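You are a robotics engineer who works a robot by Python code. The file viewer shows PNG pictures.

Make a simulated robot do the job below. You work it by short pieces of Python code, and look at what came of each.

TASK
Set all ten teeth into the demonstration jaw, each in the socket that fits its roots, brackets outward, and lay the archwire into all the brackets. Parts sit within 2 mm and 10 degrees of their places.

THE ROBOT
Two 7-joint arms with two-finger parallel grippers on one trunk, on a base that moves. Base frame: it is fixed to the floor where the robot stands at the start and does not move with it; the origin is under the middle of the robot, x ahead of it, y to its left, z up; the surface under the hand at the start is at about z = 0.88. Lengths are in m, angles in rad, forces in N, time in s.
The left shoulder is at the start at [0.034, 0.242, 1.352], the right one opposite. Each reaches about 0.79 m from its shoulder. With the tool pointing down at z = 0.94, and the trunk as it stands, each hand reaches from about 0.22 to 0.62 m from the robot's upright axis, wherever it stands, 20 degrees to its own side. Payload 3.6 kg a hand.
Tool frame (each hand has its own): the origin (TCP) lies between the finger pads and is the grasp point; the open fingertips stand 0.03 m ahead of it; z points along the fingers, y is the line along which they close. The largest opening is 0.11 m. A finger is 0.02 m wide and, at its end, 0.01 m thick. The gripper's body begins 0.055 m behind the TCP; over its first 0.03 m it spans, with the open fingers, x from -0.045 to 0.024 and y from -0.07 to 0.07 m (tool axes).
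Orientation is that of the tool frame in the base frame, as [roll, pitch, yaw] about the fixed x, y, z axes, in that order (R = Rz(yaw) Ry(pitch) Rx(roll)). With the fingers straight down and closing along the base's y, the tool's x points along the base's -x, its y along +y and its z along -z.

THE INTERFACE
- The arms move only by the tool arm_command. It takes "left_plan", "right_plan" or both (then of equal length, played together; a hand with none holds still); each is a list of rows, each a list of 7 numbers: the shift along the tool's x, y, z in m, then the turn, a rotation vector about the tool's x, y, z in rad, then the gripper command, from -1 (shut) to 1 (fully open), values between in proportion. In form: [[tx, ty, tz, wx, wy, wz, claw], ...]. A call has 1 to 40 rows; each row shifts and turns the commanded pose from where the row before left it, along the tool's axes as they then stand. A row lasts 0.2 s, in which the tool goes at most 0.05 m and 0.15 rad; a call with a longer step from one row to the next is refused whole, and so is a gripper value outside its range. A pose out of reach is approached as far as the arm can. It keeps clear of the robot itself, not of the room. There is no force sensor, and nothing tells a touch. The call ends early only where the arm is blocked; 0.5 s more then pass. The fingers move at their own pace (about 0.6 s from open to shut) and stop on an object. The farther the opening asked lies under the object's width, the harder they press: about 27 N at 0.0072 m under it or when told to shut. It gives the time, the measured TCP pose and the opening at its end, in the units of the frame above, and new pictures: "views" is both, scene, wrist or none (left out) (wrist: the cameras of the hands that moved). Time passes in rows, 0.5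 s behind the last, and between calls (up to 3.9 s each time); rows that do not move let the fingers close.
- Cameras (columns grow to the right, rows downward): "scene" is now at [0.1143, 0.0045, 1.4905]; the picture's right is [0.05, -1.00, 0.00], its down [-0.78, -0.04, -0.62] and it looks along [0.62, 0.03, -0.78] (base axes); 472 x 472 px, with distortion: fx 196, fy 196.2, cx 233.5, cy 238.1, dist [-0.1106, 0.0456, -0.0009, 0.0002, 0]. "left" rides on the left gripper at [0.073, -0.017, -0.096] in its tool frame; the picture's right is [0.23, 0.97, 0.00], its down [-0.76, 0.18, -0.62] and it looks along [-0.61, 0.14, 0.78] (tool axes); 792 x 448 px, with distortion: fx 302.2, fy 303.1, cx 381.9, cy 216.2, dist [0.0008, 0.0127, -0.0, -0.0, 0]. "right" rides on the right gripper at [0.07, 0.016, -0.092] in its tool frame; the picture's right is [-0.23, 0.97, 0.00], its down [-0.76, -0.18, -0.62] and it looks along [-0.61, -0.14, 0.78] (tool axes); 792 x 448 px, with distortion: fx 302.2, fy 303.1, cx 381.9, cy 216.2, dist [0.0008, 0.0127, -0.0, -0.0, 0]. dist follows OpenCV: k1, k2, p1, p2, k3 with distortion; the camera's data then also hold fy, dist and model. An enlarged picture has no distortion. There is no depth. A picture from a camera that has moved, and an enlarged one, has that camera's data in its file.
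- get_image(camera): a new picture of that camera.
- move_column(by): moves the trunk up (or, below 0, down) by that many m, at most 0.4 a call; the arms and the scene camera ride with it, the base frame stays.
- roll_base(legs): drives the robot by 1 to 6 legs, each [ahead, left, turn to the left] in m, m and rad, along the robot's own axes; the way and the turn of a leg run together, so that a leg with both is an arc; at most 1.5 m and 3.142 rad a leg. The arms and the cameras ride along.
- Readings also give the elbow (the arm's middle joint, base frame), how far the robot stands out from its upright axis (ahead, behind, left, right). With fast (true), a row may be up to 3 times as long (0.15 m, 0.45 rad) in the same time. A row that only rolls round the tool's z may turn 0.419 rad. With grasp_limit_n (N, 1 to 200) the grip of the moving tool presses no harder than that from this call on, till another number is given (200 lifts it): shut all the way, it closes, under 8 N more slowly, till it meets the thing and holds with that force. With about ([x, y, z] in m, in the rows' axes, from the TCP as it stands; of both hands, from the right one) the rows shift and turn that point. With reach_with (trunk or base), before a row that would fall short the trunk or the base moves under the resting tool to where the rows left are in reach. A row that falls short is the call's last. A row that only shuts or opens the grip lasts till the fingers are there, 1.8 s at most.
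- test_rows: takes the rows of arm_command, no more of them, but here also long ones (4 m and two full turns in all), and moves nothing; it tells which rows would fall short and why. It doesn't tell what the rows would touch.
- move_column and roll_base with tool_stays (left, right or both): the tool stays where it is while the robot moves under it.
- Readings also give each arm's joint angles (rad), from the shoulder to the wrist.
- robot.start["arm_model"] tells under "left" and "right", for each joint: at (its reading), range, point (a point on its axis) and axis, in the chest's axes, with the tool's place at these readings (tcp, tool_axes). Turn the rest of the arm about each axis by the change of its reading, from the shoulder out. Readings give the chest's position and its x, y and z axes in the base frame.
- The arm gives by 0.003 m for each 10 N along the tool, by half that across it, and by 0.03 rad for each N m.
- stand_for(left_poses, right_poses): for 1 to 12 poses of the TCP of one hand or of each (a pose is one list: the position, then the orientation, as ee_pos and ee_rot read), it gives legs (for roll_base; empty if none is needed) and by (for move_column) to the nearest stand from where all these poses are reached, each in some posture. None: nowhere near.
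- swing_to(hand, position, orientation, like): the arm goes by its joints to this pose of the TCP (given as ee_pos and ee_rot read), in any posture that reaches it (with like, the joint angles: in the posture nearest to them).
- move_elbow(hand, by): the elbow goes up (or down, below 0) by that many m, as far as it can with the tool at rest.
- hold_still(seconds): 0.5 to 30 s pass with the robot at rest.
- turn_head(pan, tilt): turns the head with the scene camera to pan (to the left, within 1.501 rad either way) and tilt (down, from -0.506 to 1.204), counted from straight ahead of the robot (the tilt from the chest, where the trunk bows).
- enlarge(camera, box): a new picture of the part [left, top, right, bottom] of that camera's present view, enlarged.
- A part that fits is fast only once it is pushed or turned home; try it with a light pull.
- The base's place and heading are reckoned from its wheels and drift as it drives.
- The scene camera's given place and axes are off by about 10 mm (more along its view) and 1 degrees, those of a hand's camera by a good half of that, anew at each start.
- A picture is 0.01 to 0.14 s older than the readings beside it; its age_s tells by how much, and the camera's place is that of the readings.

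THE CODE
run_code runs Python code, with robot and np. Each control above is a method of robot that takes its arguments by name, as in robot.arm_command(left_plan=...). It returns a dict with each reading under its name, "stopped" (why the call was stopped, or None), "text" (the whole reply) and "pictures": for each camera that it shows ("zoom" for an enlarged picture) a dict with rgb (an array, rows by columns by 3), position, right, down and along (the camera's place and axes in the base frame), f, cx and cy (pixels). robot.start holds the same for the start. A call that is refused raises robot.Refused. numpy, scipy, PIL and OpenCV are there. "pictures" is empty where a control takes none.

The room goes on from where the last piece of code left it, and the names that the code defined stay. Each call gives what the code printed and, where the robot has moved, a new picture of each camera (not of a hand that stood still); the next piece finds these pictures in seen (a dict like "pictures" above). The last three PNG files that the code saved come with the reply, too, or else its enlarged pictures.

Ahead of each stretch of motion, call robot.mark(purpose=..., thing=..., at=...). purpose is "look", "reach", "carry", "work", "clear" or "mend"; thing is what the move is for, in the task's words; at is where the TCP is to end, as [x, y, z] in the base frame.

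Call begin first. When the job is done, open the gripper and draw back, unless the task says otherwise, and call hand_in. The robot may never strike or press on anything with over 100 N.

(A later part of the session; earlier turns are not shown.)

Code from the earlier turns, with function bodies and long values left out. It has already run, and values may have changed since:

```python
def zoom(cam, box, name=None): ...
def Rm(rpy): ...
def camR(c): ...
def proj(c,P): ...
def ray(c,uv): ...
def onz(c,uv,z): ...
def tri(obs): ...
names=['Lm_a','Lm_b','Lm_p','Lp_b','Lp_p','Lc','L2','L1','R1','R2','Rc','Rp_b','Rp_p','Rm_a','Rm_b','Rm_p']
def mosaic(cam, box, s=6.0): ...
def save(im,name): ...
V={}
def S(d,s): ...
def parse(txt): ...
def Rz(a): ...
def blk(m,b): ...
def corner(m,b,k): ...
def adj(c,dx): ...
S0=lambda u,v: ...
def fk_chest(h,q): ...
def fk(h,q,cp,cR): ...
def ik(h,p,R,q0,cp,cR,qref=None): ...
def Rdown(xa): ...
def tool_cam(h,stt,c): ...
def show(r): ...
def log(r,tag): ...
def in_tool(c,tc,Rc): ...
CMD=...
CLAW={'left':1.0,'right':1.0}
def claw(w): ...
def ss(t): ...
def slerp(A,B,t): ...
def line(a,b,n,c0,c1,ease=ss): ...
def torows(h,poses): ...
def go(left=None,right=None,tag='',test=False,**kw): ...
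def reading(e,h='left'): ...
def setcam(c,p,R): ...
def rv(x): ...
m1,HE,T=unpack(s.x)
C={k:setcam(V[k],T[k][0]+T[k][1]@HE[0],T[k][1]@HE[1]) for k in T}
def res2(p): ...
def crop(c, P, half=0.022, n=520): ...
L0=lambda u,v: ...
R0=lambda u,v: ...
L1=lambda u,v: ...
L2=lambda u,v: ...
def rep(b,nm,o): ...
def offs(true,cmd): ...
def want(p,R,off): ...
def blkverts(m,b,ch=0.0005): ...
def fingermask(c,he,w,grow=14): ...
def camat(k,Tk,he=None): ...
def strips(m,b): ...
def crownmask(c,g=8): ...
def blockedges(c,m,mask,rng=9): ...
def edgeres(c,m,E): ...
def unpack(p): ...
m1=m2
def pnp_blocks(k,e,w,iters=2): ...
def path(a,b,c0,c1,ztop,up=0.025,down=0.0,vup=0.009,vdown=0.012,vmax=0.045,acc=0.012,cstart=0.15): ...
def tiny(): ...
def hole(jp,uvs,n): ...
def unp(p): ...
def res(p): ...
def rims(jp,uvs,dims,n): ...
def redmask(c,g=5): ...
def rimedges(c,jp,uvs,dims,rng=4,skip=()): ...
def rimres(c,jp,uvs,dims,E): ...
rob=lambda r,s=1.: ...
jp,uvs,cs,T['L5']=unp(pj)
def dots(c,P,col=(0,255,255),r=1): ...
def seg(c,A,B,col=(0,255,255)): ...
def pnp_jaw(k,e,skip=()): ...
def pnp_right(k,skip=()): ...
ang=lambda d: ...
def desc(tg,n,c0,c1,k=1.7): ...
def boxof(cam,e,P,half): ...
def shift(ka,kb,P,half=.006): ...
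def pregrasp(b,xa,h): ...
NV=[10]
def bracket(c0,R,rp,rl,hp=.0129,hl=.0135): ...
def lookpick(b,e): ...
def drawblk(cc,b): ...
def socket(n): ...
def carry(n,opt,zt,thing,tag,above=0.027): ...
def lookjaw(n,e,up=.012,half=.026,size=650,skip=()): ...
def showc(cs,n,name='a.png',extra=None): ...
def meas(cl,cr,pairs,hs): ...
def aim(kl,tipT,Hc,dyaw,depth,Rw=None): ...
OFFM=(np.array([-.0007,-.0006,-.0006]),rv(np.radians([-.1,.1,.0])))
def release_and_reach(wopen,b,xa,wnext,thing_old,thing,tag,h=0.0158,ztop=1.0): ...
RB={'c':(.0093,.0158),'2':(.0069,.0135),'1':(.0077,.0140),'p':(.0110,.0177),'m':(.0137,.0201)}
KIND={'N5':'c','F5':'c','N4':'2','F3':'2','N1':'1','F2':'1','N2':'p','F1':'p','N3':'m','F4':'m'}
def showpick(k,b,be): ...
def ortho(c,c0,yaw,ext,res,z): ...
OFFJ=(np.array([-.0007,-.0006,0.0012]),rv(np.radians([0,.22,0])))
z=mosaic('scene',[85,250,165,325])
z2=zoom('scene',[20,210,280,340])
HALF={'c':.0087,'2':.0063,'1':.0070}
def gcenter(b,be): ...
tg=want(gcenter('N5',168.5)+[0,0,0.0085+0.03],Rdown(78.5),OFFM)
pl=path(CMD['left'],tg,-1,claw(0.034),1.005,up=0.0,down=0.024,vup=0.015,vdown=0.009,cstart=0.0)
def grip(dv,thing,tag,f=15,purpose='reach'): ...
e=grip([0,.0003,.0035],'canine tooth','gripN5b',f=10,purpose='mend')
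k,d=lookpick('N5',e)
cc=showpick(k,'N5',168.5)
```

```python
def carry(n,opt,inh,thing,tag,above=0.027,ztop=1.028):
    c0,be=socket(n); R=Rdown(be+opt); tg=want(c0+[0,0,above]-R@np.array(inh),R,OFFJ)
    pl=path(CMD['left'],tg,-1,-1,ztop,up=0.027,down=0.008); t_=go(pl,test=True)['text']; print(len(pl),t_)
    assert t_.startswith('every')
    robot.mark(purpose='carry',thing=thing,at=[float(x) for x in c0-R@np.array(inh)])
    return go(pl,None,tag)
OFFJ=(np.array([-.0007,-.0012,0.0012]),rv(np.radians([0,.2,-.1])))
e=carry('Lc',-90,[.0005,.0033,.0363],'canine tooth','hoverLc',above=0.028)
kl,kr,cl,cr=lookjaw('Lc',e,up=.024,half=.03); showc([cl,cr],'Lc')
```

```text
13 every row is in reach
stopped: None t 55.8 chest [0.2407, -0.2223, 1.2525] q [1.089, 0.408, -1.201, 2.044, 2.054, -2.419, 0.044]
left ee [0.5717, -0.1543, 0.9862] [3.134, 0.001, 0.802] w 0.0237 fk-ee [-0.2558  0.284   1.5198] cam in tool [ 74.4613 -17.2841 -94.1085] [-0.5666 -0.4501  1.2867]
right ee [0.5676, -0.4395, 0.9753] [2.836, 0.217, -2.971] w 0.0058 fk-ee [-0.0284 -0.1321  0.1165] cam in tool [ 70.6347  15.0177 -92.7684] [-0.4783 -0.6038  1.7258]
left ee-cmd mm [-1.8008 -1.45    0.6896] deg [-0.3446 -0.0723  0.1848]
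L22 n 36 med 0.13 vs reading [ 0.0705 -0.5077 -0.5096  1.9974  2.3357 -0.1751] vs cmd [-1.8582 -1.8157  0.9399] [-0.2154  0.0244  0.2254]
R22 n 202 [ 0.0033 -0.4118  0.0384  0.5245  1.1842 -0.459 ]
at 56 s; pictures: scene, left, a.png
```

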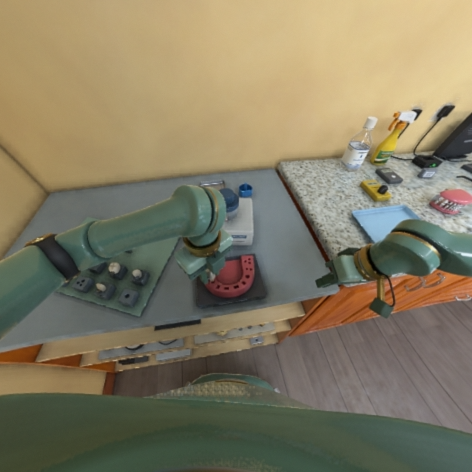

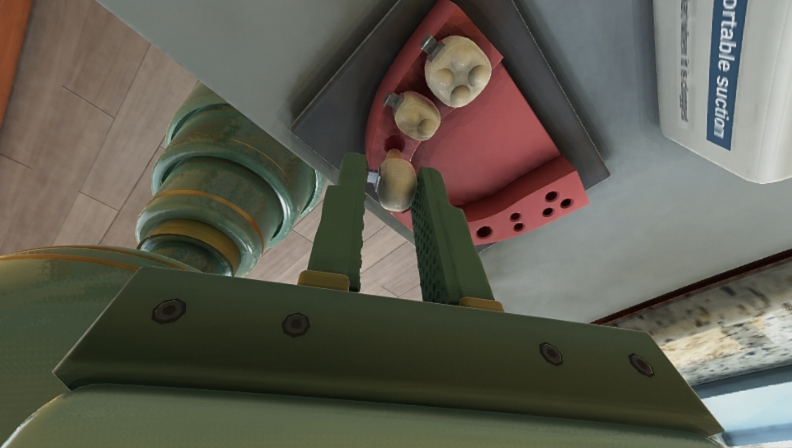

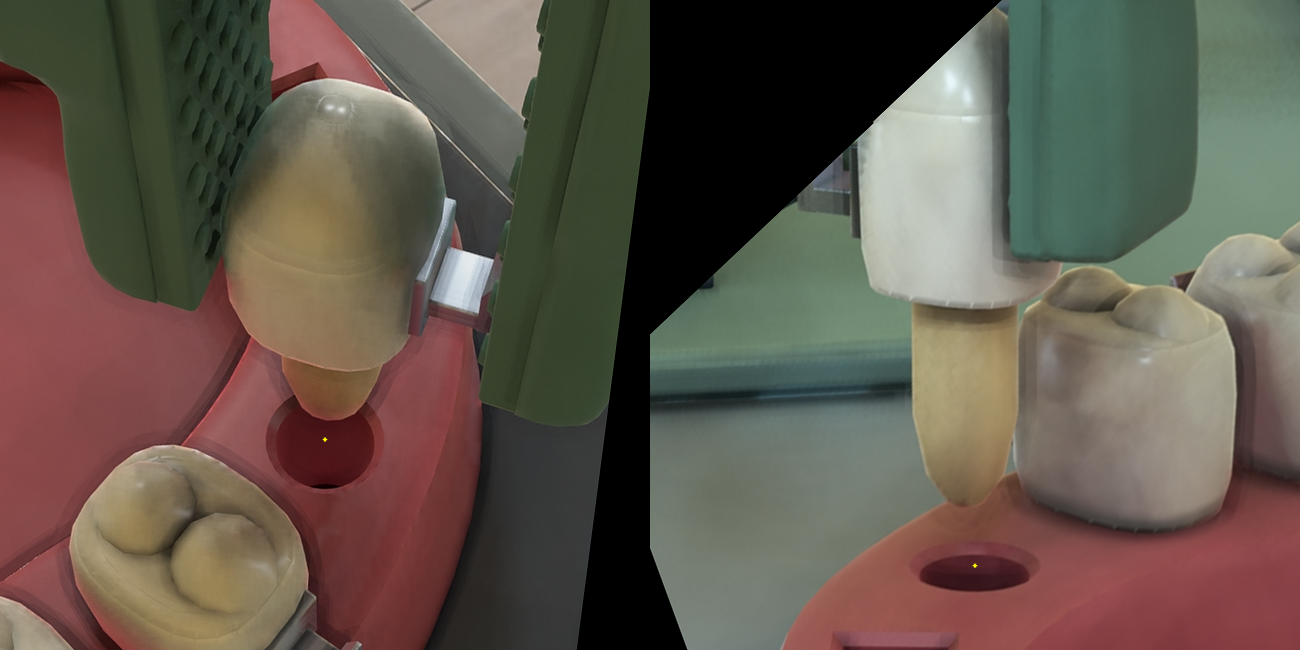

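```python
DONE=['Lm','Lp']
def skipl(): return [x for x in names if any(x.startswith(d) for d in DONE)]
def lookjaw(n,e,up=.012,half=.026,size=650):
    NV[0]+=1; kl,kr='L%d'%NV[0],'R%d'%NV[0]; c0,be=socket(n); c=e['cam_left']; sk=skipl()
    us=np.array([proj(c,hole(jp,uvs,x))[0] for x in names if x not in sk]); us=np.array([u for u in us if 150<u[0]<680 and 0<u[1]<255]+[[365,120],[415,200]])
    V[kl]=mosaic('left',[us[:,0].min()-20,us[:,1].min()-18,us[:,0].max()+20,us[:,1].max()+18])
    u=proj(e['cam_right'],[c0+[.013,.003,-.01],c0+[.013,.003,.05]])
    V[kr]=mosaic('right',[min(u[:,0].min()-50,530),min(u[:,1].min()-45,60),max(u[:,0].max()+40,720),max(u[:,1].max()+40,190)])
    pnp_jaw(kl,e,sk); pnp_right(kr,sk)
    cl,cr=[crop(C[k],c0+[0,0,up],half,size) for k in(kl,kr)]
    return kl,kr,cl,cr
tips,H=meas(cl,cr,[((331,397),(312,499))],['Lc'])
tipT=(tips-T[kl][0])@T[kl][1]; print(tipT*1e3)
tg=aim(kl,tipT[0],H[0]-[0.0001,0,0],0,0.002)
e=go(desc(tg,3,-1,-1,k=1.5),None,'tipLc')
kl,kr,cl,cr=lookjaw('Lc',e,up=.012,half=.024,size=550)
tp=tipT@T[kl][1].T+T[kl][0]; print((tp-H)*1e3)
showc([cl,cr],'Lc',extra=lambda cc:[seg(cc,t_,t_+[0,0,.02]) for t_ in tp])
```

```text
err 0.38593310566011246
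tip-hole [[-1.2955 -0.7872  7.147 ]]
[[ 0.2944  3.0494 56.9058]]
move [ 1.1954  0.7868 -9.1515]
stopped: None t 56.9 chest [0.2407, -0.2223, 1.2525] q [1.054, 0.408, -1.194, 2.03, 2.012, -2.414, 0.012]
left ee [0.5734, -0.1518, 0.9766] [3.134, 0.001, 0.802] w 0.0237 fk-ee [-0.3402 -0.7774  0.1593] cam in tool [ 72.8237 -16.6672 -95.1022] [-0.5674 -0.449   1.2842]
right ee [0.5676, -0.4395, 0.9753] [2.836, 0.217, -2.971] w 0.0058 fk-ee [-0.0528 -0.097   0.0814] cam in tool [ 70.6347  15.0177 -92.7684] [-0.4783 -0.6038  1.7258]
left ee-cmd mm [-1.2961  0.2632  0.2411] deg [-0.3446 -0.0723  0.1848]
L23 n 291 med 0.19 vs reading [-0.1459 -0.9294 -0.1696  0.3235 -1.9115 -1.8199] vs cmd [-1.6122 -1.0549  0.1511] [-0.2475 -0.2064  0.1113]
R23 n 379 [-0.0789 -0.4101  0.0667  0.6145  1.0327 -0.5354]
[[ 0.3711  0.7245 -2.7773]]
at 57 s; pictures: scene, left, a.png
```

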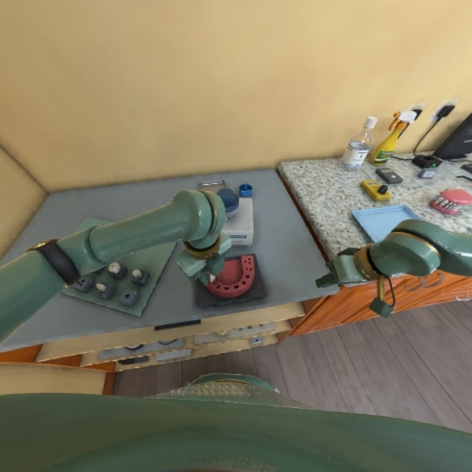

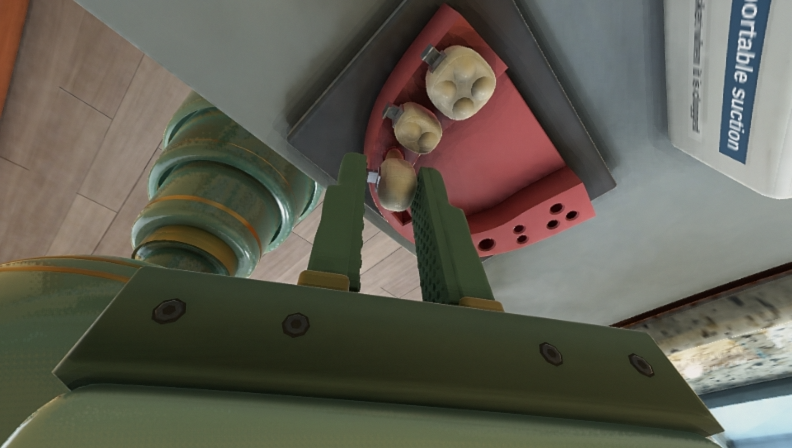

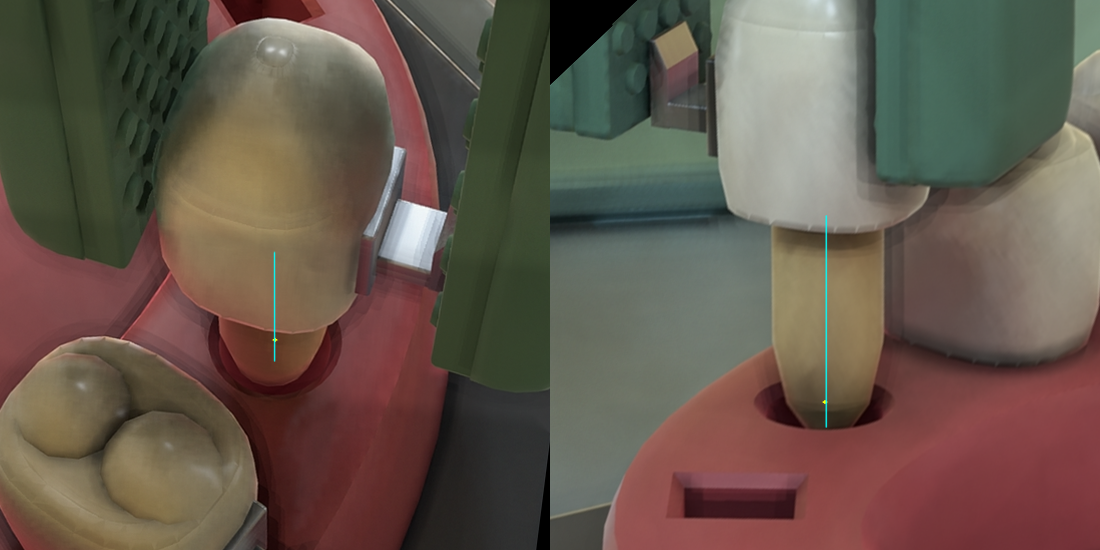

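```python
p,R=CMD['left']; tg=(p+[-0.0006,-0.0009,-0.0186],R)
e=go(desc(tg,6,-1,-1,k=3),None,'inLc')
kl,kr,cl,cr=lookjaw('Lc',e,up=.010,half=.024,size=500)
tp=tipT@T[kl][1].T+T[kl][0]; print((tp-H)*1e3,(T[kl][0][2]-jp[2])*1e3)
showc([cl,cr],'xx')
```

```text
stopped: None t 58.2 chest [0.2406, -0.2222, 1.253] q [0.983, 0.394, -1.171, 2.011, 1.944, -2.424, -0.023]
left ee [0.5736, -0.1533, 0.9596] [3.134, -0.001, 0.802] w 0.024 fk-ee [-0.9705 -0.7533  0.107 ] cam in tool [ 73.1056 -18.0172 -94.0665] [-0.5664 -0.4486  1.2855]
right ee [0.5677, -0.4395, 0.9752] [2.836, 0.217, -2.971] w 0.0058 fk-ee [-0.2284 -0.5608 -0.4488] cam in tool [ 70.6347  15.0177 -92.7684] [-0.4781 -0.604   1.7259]
left ee-cmd mm [-0.4961 -0.3368  1.8411] deg [-0.2623 -0.1521  0.1845]
L24 n 277 med 0.26 vs reading [-0.6626 -0.7784 -0.2801  2.0396 -1.2906 -1.5826] vs cmd [-1.644  -1.4918  1.6145] [-0.1237 -0.2582  0.0913]
R24 n 360 [-0.115  -0.4067  0.0353  0.6664  0.7917 -0.6338]
[[ -0.2099  -0.4907 -19.9194]] 36.96300612841363
at 58 s; pictures: scene, left, a.png
```

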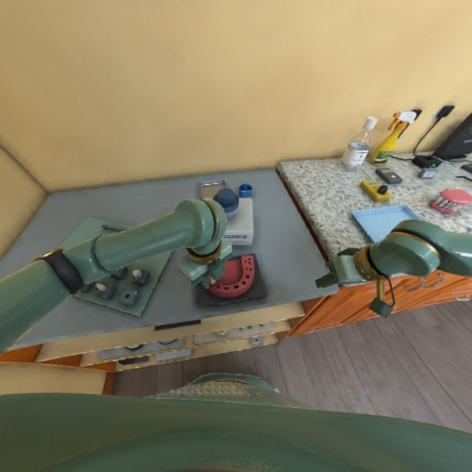

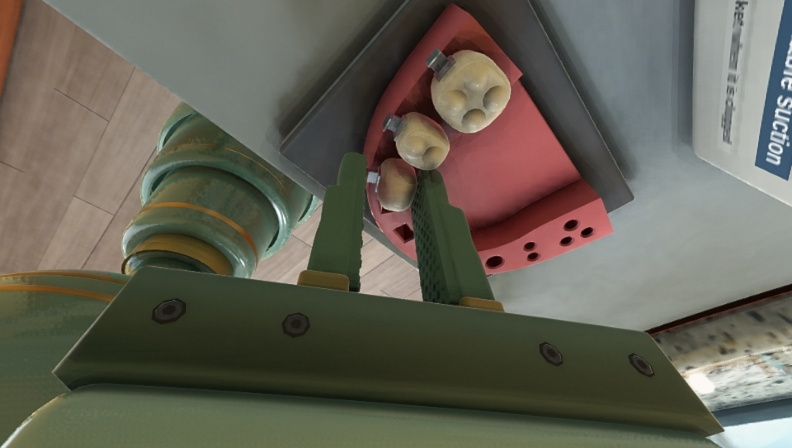

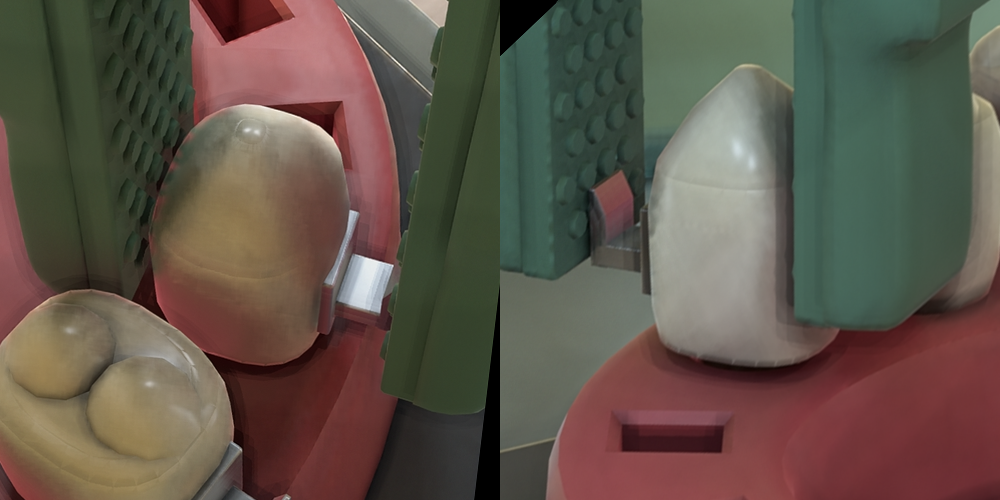

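```python
RB.update({'c':(.0091,.0153),'2':(.0068,.0131),'1':(.0076,.0139)})
OFFM=(np.array([-.0007,-.0006,0.0002]),rv(np.radians([-.2,.1,.0])))
def release_and_reach(wopen,b,be,wnext,thing_old,thing,tag,h,up=0.023,down=0.022,ztop=1.0,opt=-90):
    p,R=CMD['left']; w=claw(wopen); tg=want(gcenter(b,be)+[0,0,h+0.03],Rdown(be+opt),OFFM)
    pl=path((p,R),tg,w,claw(wnext),ztop,up=up,down=down,vup=0.012,vdown=0.009); t_=go(pl,test=True)['text']; print(len(pl),t_); assert t_.startswith('every')
    robot.mark(purpose='clear',thing=thing_old,at=[float(x) for x in p+[0,0,up]])
    r=robot.arm_command(left_plan=[[0,0,0,0,0,0,w]]); CLAW['left']=w; print('opened',r['left_width'],r['stopped']); assert r['left_width']>wopen-0.002
    robot.mark(purpose='reach',thing=thing,at=[float(x) for x in tg[0]])
    return go(pl,None,tag)
def pickview(b,be,e):
    k,d=lookpick(b,e); cc=showpick(k,b,be); save(cc['rgb'],'a.png'); g=T[k][1].T@(gcenter(b,be)-T[k][0]); print('grip centre in tool',g*1e3); return k,d,g
DONE.append('Lc')
e=release_and_reach(0.0285,'N4',161.5,0.028,'canine tooth','lateral incisor tooth','atN4',0.0075)
k,d,g=pickview('N4',161.5,e)
```

```text
15 every row is in reach
opened 0.0305 None
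stopped: None t 63.3 chest [0.2403, -0.2212, 1.2543] q [0.452, 1.34, -0.663, 2.224, 1.766, -1.772, -0.567]
left ee [0.5325, 0.1369, 0.9479] [3.139, -0.001, 1.245] w 0.0286 fk-ee [0.5193 1.6978 1.9829] cam in tool [ 74.1199 -16.5289 -94.9691] [-0.569  -0.4517  1.2874]
right ee [0.5676, -0.4393, 0.9754] [2.836, 0.217, -2.971] w 0.0058 fk-ee [-0.0645  0.809   0.6102] cam in tool [ 70.6347  15.0177 -92.7684] [-0.4782 -0.6039  1.7256]
left ee-cmd mm [-1.2791 -1.3688 -1.313 ] deg [-0.1929 -0.0588 -0.1671]
L25 n 29 med 0.58 vs reading [ 0.3314 -0.4423 -0.143  -2.5622  0.0235  0.1449] vs cmd [-0.688  -0.9622 -0.4645] [-0.3803 -0.1062 -0.1741]
L25 block in tool [ 0.4173  3.1098 36.8479] tool y angle 341.3243462892452
grip centre in tool [ 0.4071 -0.2902 36.8329]
at 63 s; pictures: scene, left, a.png
```

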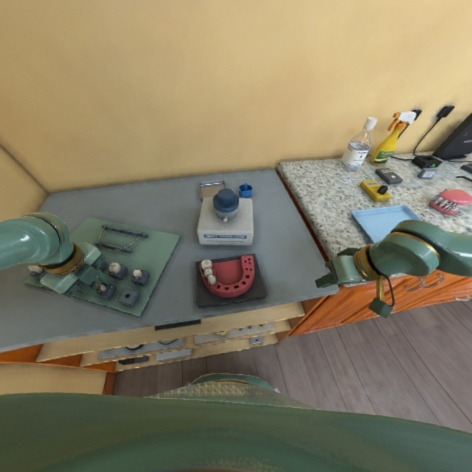

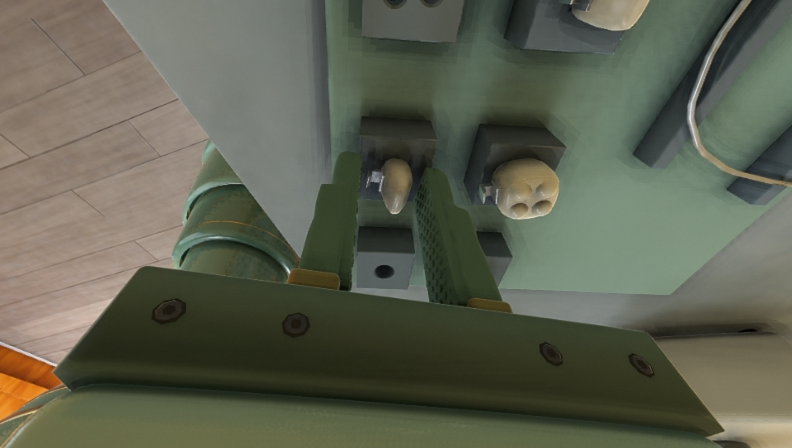

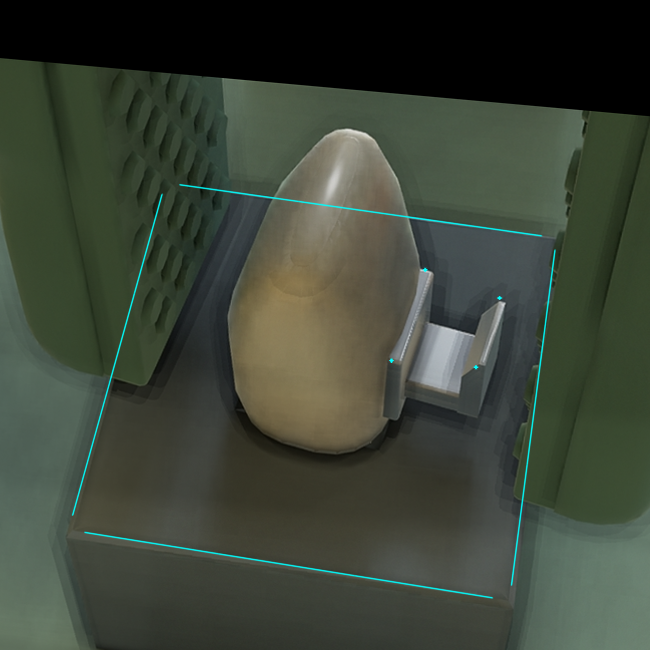

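```python
def grip(dv,thing,tag,f=10,purpose='reach'):
    p,R=CMD['left']; q=p+R@np.array(dv)
    robot.mark(purpose=purpose,thing=thing,at=[float(x) for x in q])
    return go([(q,R,CLAW['left']),(q,R,-1)],None,tag,grasp_limit_n=f)
e=grip([0,-.0004,0],'lateral incisor tooth','gripN4')
k,d,g=pickview('N4',161.5,e); import os; os.replace('a.png','b.png')
assert 0.018<e['left_width']<0.0215
e=carry('L2',-90,[d[0],.0034,d[2]],'lateral incisor tooth','hoverL2',above=0.025)
kl,kr,cl,cr=lookjaw('L2',e,up=.02,half=.03); showc([cl,cr],'L2')
```

```text
stopped: None t 65.0 chest [0.2403, -0.2212, 1.2543] q [0.454, 1.34, -0.665, 2.225, 1.77, -1.773, -0.565]
left ee [0.5323, 0.1368, 0.9483] [3.141, 0.001, 1.245] w 0.0199 fk-ee [0.0853 1.0738 1.7115] cam in tool [ 74.0886 -16.5613 -95.084 ] [-0.5686 -0.4501  1.2878]
right ee [0.5675, -0.4393, 0.9753] [2.836, 0.217, -2.971] w 0.0058 fk-ee [-0.5185  0.8067  0.0967] cam in tool [ 70.5551  14.9022 -92.7864] [-0.4782 -0.6039  1.7257]
left ee-cmd mm [-1.0997 -1.5957 -0.9128] deg [-0.265   0.0864 -0.1668]
L26 n 30 med 0.56 vs reading [ 1.1154 -0.0528 -0.0977 -2.0313 -0.3046  0.0696] vs cmd [ 0.0583 -1.1116 -0.1547] [-0.4473  0.0271 -0.1633]
L26 block in tool [ 0.3898  2.8217 37.1504] tool y angle 341.3350824125664
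grip centre in tool [ 0.3803 -0.5783 37.1416]
15 every row is in reach
stopped: None t 68.6 chest [0.2409, -0.2224, 1.2524] q [1.114, 0.36, -1.26, 2.044, 2.039, -2.386, 0.506]
left ee [0.5583, -0.1724, 0.9825] [3.139, 0.003, 1.216] w 0.0198 fk-ee [-0.0736 -1.0682  2.1453] cam in tool [ 74.37   -16.4259 -95.8664] [-0.5657 -0.4503  1.286 ]
right ee [0.5676, -0.4395, 0.9753] [2.836, 0.217, -2.971] w 0.0058 fk-ee [ 0.1249 -0.5351 -0.0535] cam in tool [ 70.6347  15.0177 -92.7684] [-0.4783 -0.6039  1.7259]
left ee-cmd mm [-1.2243 -1.5408 -0.8608] deg [-0.2127  0.1202 -0.093 ]
L27 n 226 med 0.16 vs reading [-0.1337 -0.7051 -0.4674  0.7875 -0.8883 -2.9769] vs cmd [-1.3948 -2.7799 -0.2556] [-0.1542  0.0694 -0.2387]
R27 n 361 [-0.0534 -0.5318  0.0922  0.5756  0.998  -0.519 ]
at 69 s; pictures: scene, left, b.png, a.png
```

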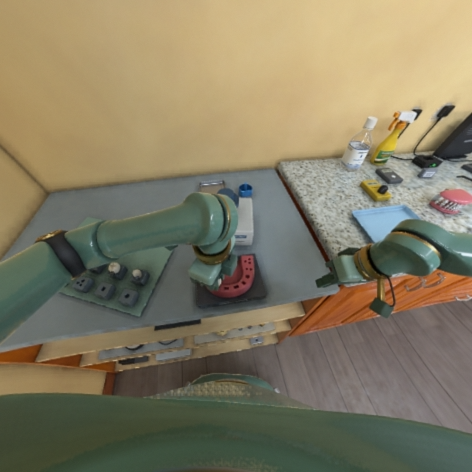

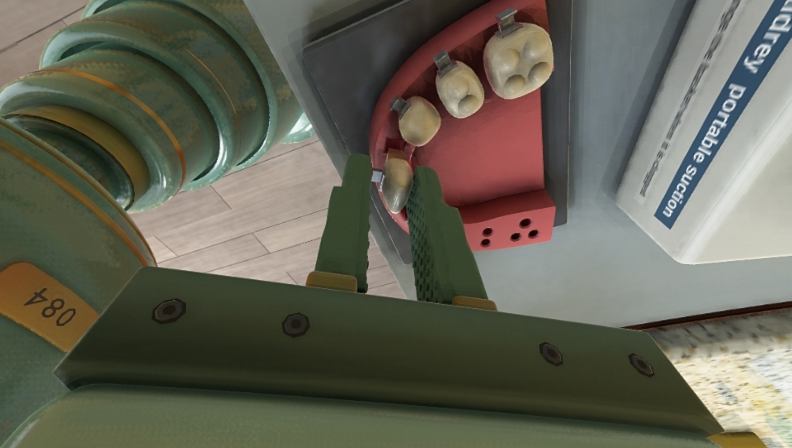

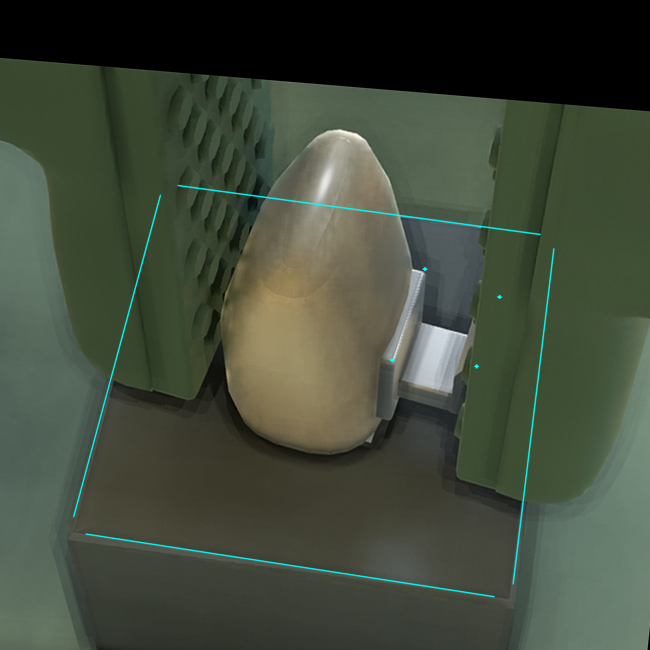

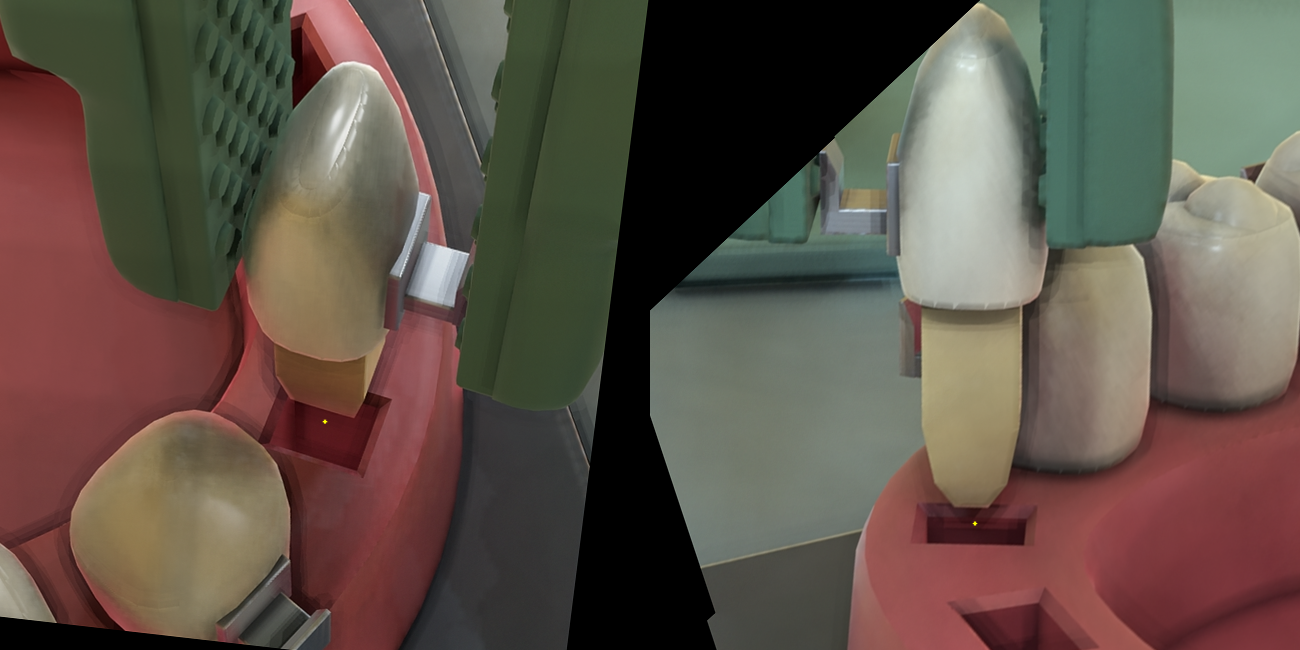

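```python
tipT=np.array([[.0004,.0028,.0572]]); H=np.array([hole(jp,uvs,'L2')])
tp=tipT@T[kl][1].T+T[kl][0]; print((tp-H)*1e3, proj(cr,tp), proj(cl,tp), proj(cr,tp+[0,0,.018]))
mid=np.array([.0004,.0030,.0472])
def insert(kl,n,midT,dyaw=0.0,over=0.0006,n_rows=7,tag='',rootmid=0.010):
    c0,be=socket(n); tg=aim(kl,midT,c0,dyaw,rootmid+over); a=CMD['left']; pl=[]
    for i in range(1,n_rows+1):
        t=i/n_rows; lat=min(1,i/2); pl.append((a[0]+(tg[0]-a[0])*np.array([lat,lat,ss(t)]),slerp(a[1],tg[1],lat),-1))
    return go(pl,None,tag)
def after(n,e,size=450):
    kl,kr,cl,cr=lookjaw(n,e,up=.010,half=.024,size=size); c0,be=socket(n); print('socket in tool',T[kl][1].T@(c0-T[kl][0])*1e3,'yaw',(ang(T[kl][1][:,1])-be+90)%180-90); showc([cl,cr],'xx'); return kl,kr
assert np.abs(proj(cr,tp)[0]-[319,502]).max()<9
e=insert(kl,'L2',mid,tag='inL2'); kl,kr=after('L2',e)
```

```text
[[-1.1254 -1.5226  3.5042]] [[317.8588 496.3749]] [[335.2855 392.0111]] [[317.7314 316.0518]]
move [  0.9607   1.5656 -24.1045]
stopped: None t 70.3 chest [0.2407, -0.2227, 1.2527] q [1.018, 0.36, -1.23, 2.025, 1.944, -2.396, 0.45]
left ee [0.5592, -0.1727, 0.9595] [3.135, 0.003, 1.217] w 0.02 fk-ee [0.4214 1.2781 1.937 ] cam in tool [ 74.5717 -17.2146 -94.8397] [-0.5657 -0.4506  1.2872]
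right ee [0.5674, -0.4397, 0.9753] [2.836, 0.218, -2.974] w 0.0058 fk-ee [-0.3364 -0.4691 -0.3244] cam in tool [ 70.5178  14.6887 -92.9406] [-0.478  -0.6011  1.724 ]
left ee-cmd mm [-1.285  -3.4064  0.2438] deg [-0.2921 -0.0949 -0.0355]
L28 n 195 med 0.24 vs reading [-0.3039  0.4296 -0.0312  0.4194 -0.2291 -3.3136] vs cmd [-1.3782 -2.3377  1.181 ] [-0.2846 -0.1794 -0.2352]
R28 n 323 [-0.2261 -0.631   0.1501  0.3951  0.9941 -0.394 ]
socket in tool [-0.0122  2.9817 38.0538] yaw -0.13553035171148053
at 70 s; pictures: scene, left, a.png
```

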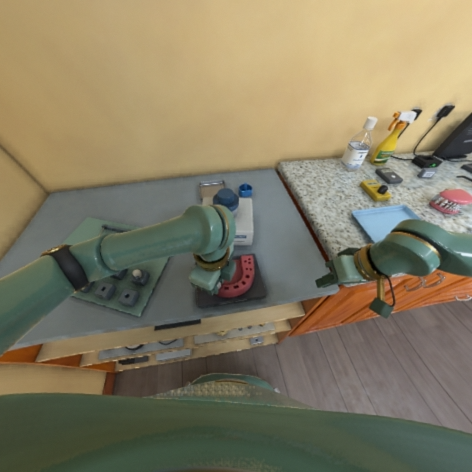

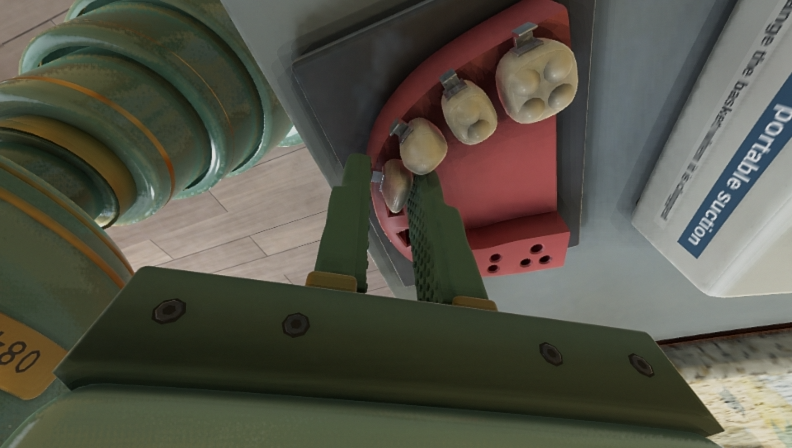

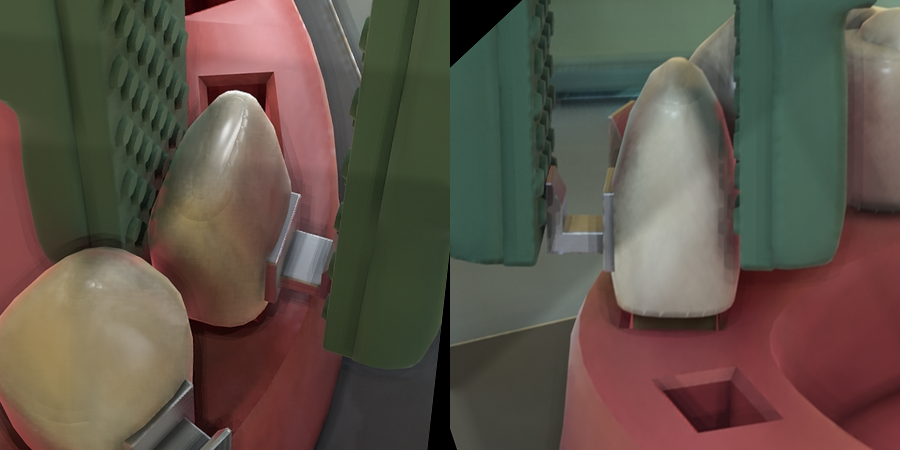

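```python
p,R=CMD['left']; r=robot.arm_command(left_plan=torows('left',[(p+[0,0,-.0015],R,-1)])); CMD['left']=(p+[0,0,-.0015],R); print(r['left_ee_pos'],r['chest position'])
DONE.append('L2')
e=release_and_reach(0.0245,'F2',162.0,0.029,'lateral incisor tooth','central incisor tooth','atF2',0.0075)
k,d,g=pickview('F2',162.0,e)
def jawcheck(n,half=.04,size=700):
    NV[0]+=1; kr='R%d'%NV[0]; V[kr]=mosaic('right',[530,25,792,215]); pnp_right(kr,skipl()); cc=crop(C[kr],socket(n)[0]+[0,0,.01],half,size); save(cc['rgb'][size//6:-size//6],'b.png'); return kr
kr=jawcheck('Lc',.045,900)
```

```text
[0.5583, -0.1713, 0.9594] [0.2406, -0.2228, 1.2527]
18 every row is in reach
opened 0.025 None
stopped: None t 75.2 chest [0.2409, -0.2221, 1.2529] q [0.438, 1.143, -0.325, 1.628, 1.843, -2.011, -1.04]
left ee [0.6184, 0.2731, 0.9477] [-3.141, 0.003, 1.252] w 0.0291 fk-ee [-0.3294  0.8604  1.171 ] cam in tool [ 75.6308 -17.3193 -94.6171] [-0.5706 -0.4484  1.2867]
right ee [0.5677, -0.4392, 0.9753] [2.835, 0.217, -2.974] w 0.0058 fk-ee [-0.1282 -0.7157 -0.652 ] cam in tool [ 70.5945  14.8533 -92.8254] [-0.4777 -0.6026  1.723 ]
left ee-cmd mm [-1.6885 -2.113  -1.513 ] deg [-0.3526  0.1862 -0.2657]
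L29 n 27 med 0.59 vs reading [ 0.5679 -0.162   1.5351 -1.5449  0.4749  0.7842] vs cmd [-1.2853 -1.8448  0.6076] [-0.4491  0.2404 -0.2074]
L29 block in tool [ 1.5637  3.6535 37.895 ] tool y angle 341.7921994125077
grip centre in tool [ 1.5512  0.2037 37.8984]
R30 n 324 [ 0.0175 -0.1408  0.0395  0.5092  1.1529 -0.5906]
at 75 s; pictures: scene, left, a.png, b.png
```

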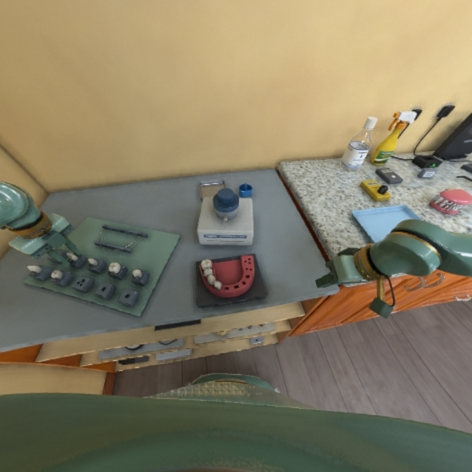

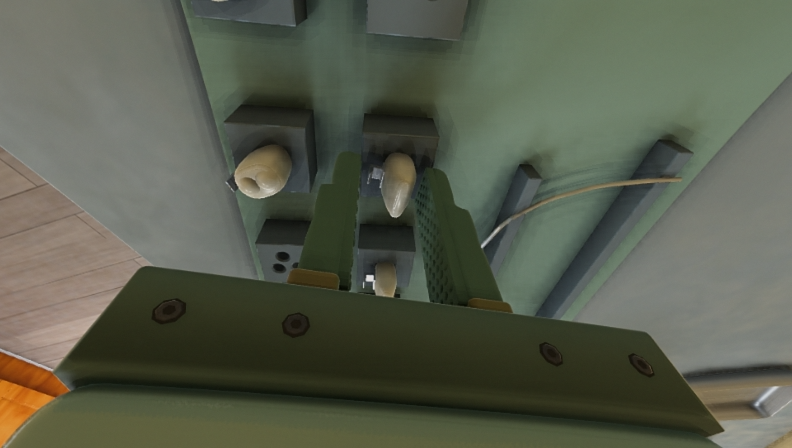

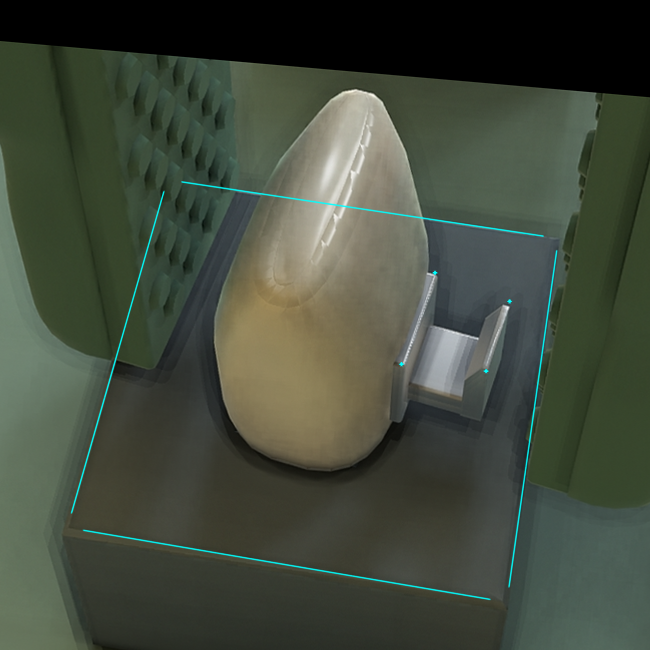

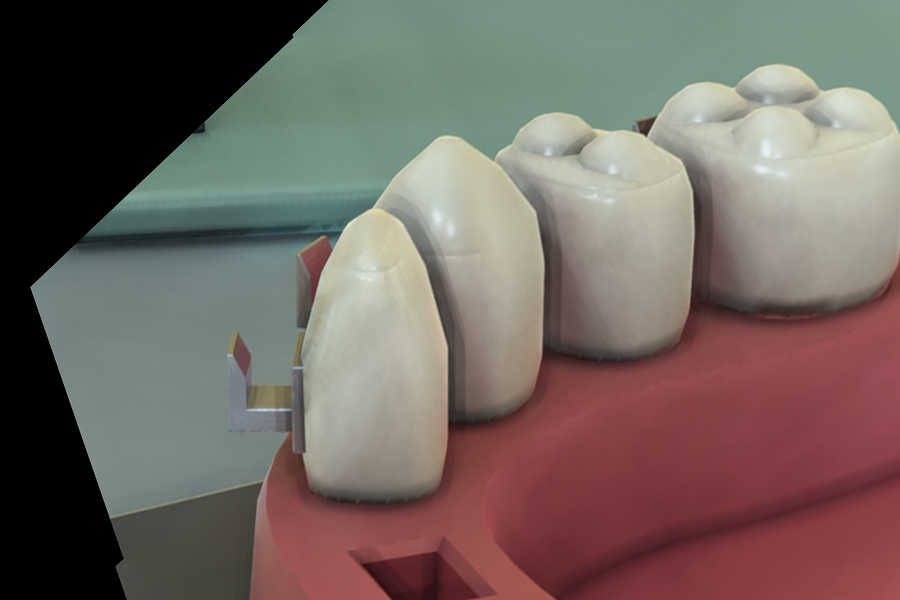

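```python
V['W1']=mosaic('left',[470,130,710,260]); C['W1']=camat('W1',T[k])
OFFJ=(np.array([-.0012,-.0018,0.0006]),rv(np.radians([-.15,.05,-.15])))
def grip(dv,thing,tag,f=10,purpose='reach'):
    p,R=CMD['left']; q=p+R@np.array(dv)
    robot.mark(purpose=purpose,thing=thing,at=[float(x) for x in q])
    return go(([(q,R,CLAW['left'])] if np.any(dv) else [])+[(q,R,-1)],None,tag,grasp_limit_n=f)
e=grip([0,0,0],'central incisor tooth','gripF2')
k,d,g=pickview('F2',162.0,e)
assert 0.019<e['left_width']<0.0225
INH=np.array([d[0],.0032,d[2]])
e=carry('L1',-90,INH,'central incisor tooth','hoverL1',above=0.025)
def hoverview(n,e,INH):
    kl,kr,cl,cr=lookjaw(n,e,up=.02,half=.03,size=600); tp=T[kl][1]@(INH+[0,0,.02])+T[kl][0]; print('tip-socket',(tp-socket(n)[0])*1e3,'px',proj(cl,tp),proj(cr,tp))
    showc([cl,cr],n,extra=lambda cc:seg(cc,tp,tp+[0,0,.018])); return kl,kr,cl,cr
kl,kr,cl,cr=hoverview('L1',e,INH)
```

```text
stopped: None t 76.5 chest [0.2409, -0.2222, 1.2529] q [0.442, 1.143, -0.33, 1.63, 1.838, -2.012, -1.031]
left ee [0.6184, 0.2731, 0.9475] [-3.137, -0.002, 1.258] w 0.0209 fk-ee [0.1589 0.793  1.6269] cam in tool [ 74.2672 -16.0906 -94.8788] [-0.5661 -0.4484  1.2896]
right ee [0.5677, -0.4393, 0.9753] [2.835, 0.217, -2.974] w 0.0058 fk-ee [-0.1282 -0.7157 -0.674 ] cam in tool [ 70.5945  14.8533 -92.8254] [-0.4777 -0.6026  1.7231]
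left ee-cmd mm [-1.6885 -2.113  -1.713 ] deg [-0.0099  0.3148  0.0789]
L31 n 18 med 0.21 vs reading [ 0.6685 -0.2147  0.5166 -0.28    0.2831 -1.5746] vs cmd [-0.9406 -1.9312 -0.383 ] [-0.0246  0.2776 -0.0254]
L31 block in tool [ 1.2684  3.4108 36.9048] tool y angle 341.97416065289923
grip centre in tool [ 1.2668 -0.039  36.9181]
19 every row is in reach
stopped: None t 81.1 chest [0.2409, -0.2225, 1.2526] q [1.166, 0.293, -1.318, 1.99, 2.023, -2.328, 0.909]
left ee [0.558, -0.1973, 0.985] [-3.14, 0.0, 1.618] w 0.0209 fk-ee [-1.2358 -0.0668  0.4222] cam in tool [ 73.6768 -16.9922 -94.1731] [-0.5669 -0.4485  1.2878]
right ee [0.5676, -0.4396, 0.9753] [2.835, 0.217, -2.974] w 0.0058 fk-ee [ 0.1253 -0.1725  0.1595] cam in tool [ 70.5945  14.8533 -92.8254] [-0.478  -0.6025  1.7232]
left ee-cmd mm [ 0.3317 -2.5498  1.2848] deg [-0.1544  0.1411 -0.0901]
L32 n 133 med 0.17 vs reading [-0.086   0.6182 -0.8233  1.2957  0.1616 -2.9297] vs cmd [-0.3722 -1.9649  0.6726] [-0.0696  0.1718 -0.3386]
R32 n 319 [-0.1132 -0.4102  0.0318  0.5506  0.9206 -0.465 ]
tip-socket [ 0.712  -0.0944  5.0698] px [[293.6577 364.3203]] [[306.4317 434.8334]]
at 81 s; pictures: scene, left, a.png
```

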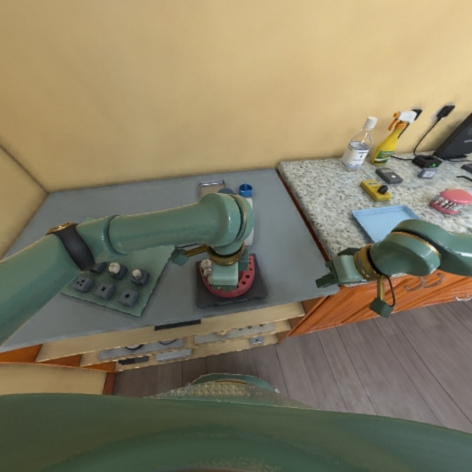

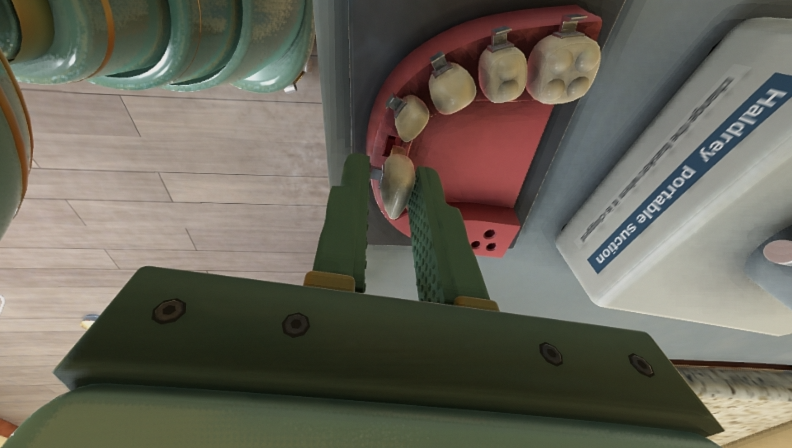

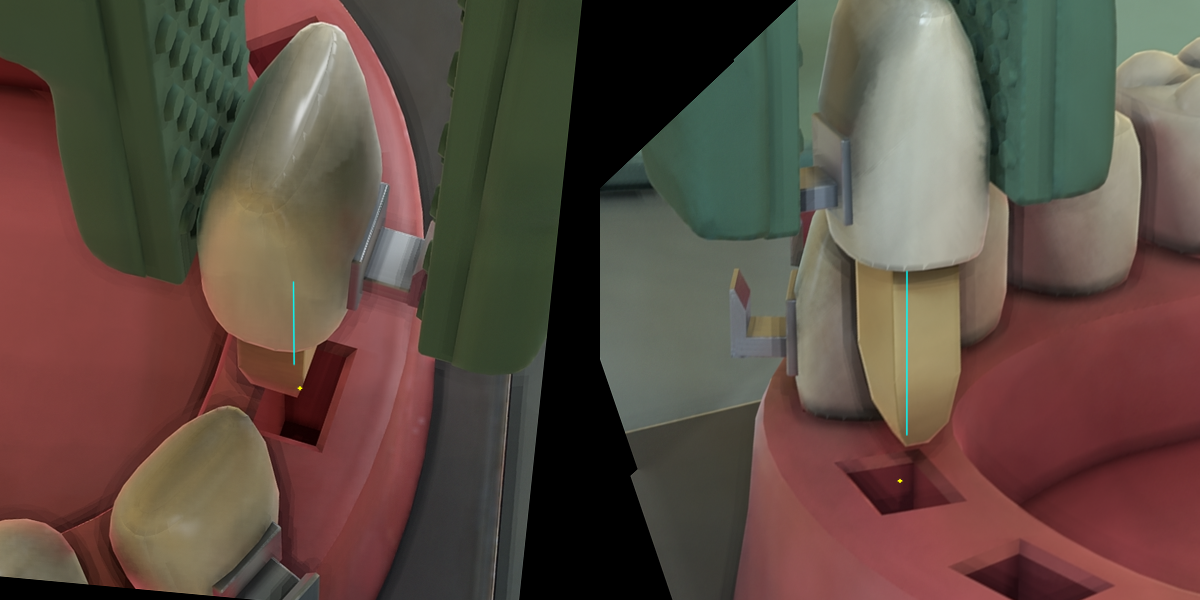

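```python
e=insert(kl,'L1',np.array([INH[0],.00355,INH[2]+.010]),over=0.001,tag='inL1'); kl,kr=after('L1',e)
```

```text
move [ -1.0828   0.0935 -26.0688]
stopped: None t 83.4 chest [0.2407, -0.2229, 1.2529] q [1.08, 0.293, -1.311, 1.969, 1.923, -2.323, 0.864]
left ee [0.5572, -0.1967, 0.9582] [3.138, -0.002, 1.62] w 0.0209 fk-ee [-1.0112 -0.1321  1.2096] cam in tool [ 72.4362 -17.1272 -94.8175] [-0.5659 -0.4503  1.2853]
right ee [0.5675, -0.4399, 0.9752] [2.835, 0.219, -2.976] w 0.0058 fk-ee [-0.0905 -0.6786 -0.695 ] cam in tool [ 70.3812  14.7244 -93.0078] [-0.4767 -0.5998  1.7226]
left ee-cmd mm [ 0.6146 -2.0433  0.5536] deg [-0.0255 -0.1502  0.024 ]
L33 n 45 med 0.25 vs reading [-0.4988  0.5306 -0.1259  0.7815  1.847  -1.7574] vs cmd [-0.3898 -1.5787  1.0325] [ 0.0327 -0.0046 -0.0605]
R33 n 285 [-0.3631 -0.4916 -0.0082  0.5402  0.7655 -0.7856]
socket in tool [ 0.8222  3.4194 36.2766] yaw 0.08818452093998985
at 83 s; pictures: scene, left, a.png
```

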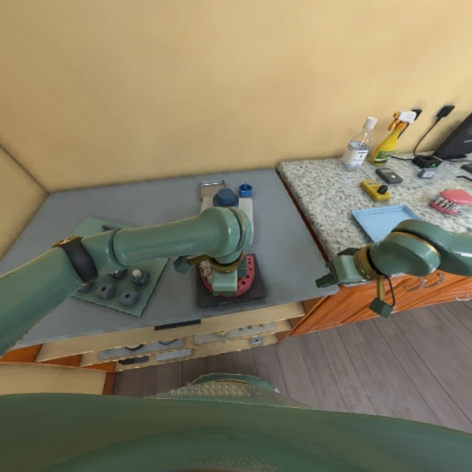

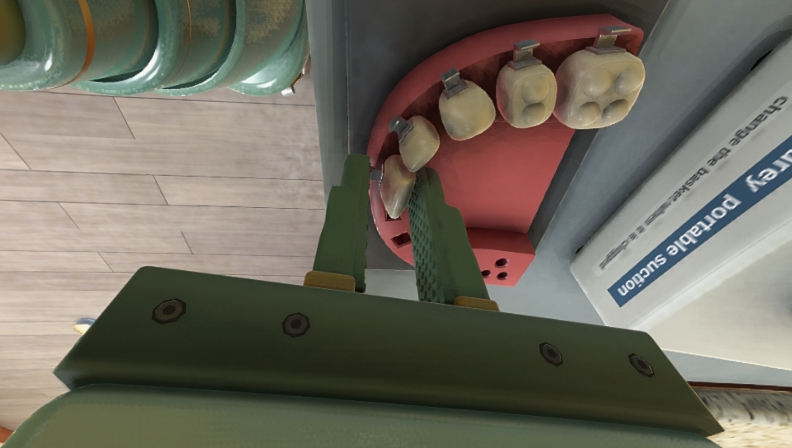

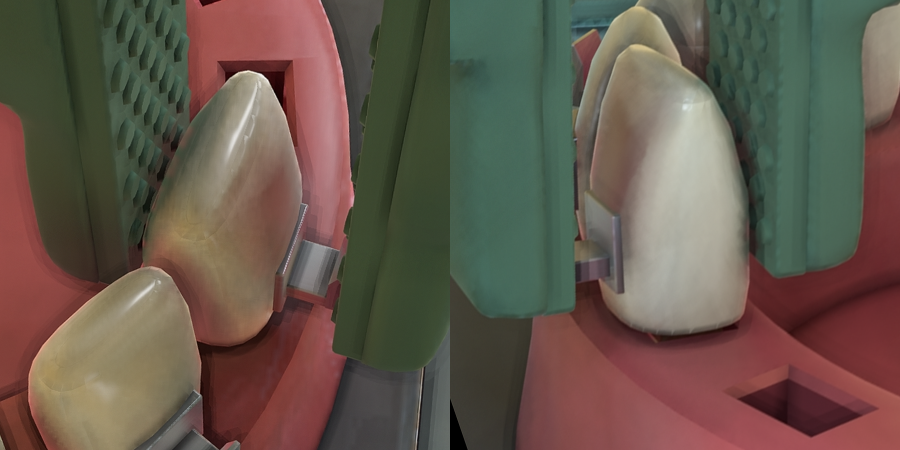

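```python
DONE.append('L1')
OFFM=(np.array([-.001,-.0012,0.0]),rv(np.radians([-.2,.15,-.1])))
e=release_and_reach(0.0255,'N1',184.5,0.029,'central incisor tooth','central incisor tooth','atN1',0.0075)
k,d,g=pickview('N1',184.5,e); kr=jawcheck('L2',.045,750)
```

```text
20 every row is in reach
opened 0.025 None
stopped: None t 89.1 chest [0.24, -0.222, 1.2529] q [0.475, 1.496, -0.66, 1.531, 1.96, -1.532, -1.038]
left ee [0.5712, 0.357, 0.9497] [3.141, 0.002, 1.652] w 0.0291 fk-ee [-0.9123  1.0523  0.5093] cam in tool [ 75.1798 -14.9803 -94.1594] [-0.5681 -0.4503  1.288 ]
right ee [0.5675, -0.4392, 0.9754] [2.838, 0.219, -2.974] w 0.0058 fk-ee [-0.5819 -0.6749 -0.6698] cam in tool [ 70.4084  14.6169 -93.0041] [-0.4781 -0.5991  1.7249]
left ee-cmd mm [-1.032 -1.767  0.287] deg [-0.3117  0.1066  0.0524]
L34 n 18 med 0.32 vs reading [ 0.7063 -0.7194  0.1949 -0.9909  0.2036 -0.0795] vs cmd [-0.7818 -1.9603  0.7365] [-0.3546  0.0689  0.0982]
L34 block in tool [ 0.8712  3.2496 38.239 ] tool y angle 4.6993078645427735
grip centre in tool [ 0.8831 -0.2005 38.2349]
R35 n 286 [ 0.0121  0.039  -0.0689  0.6068  1.135  -0.738 ]
at 89 s; pictures: scene, left, a.png, b.png
```

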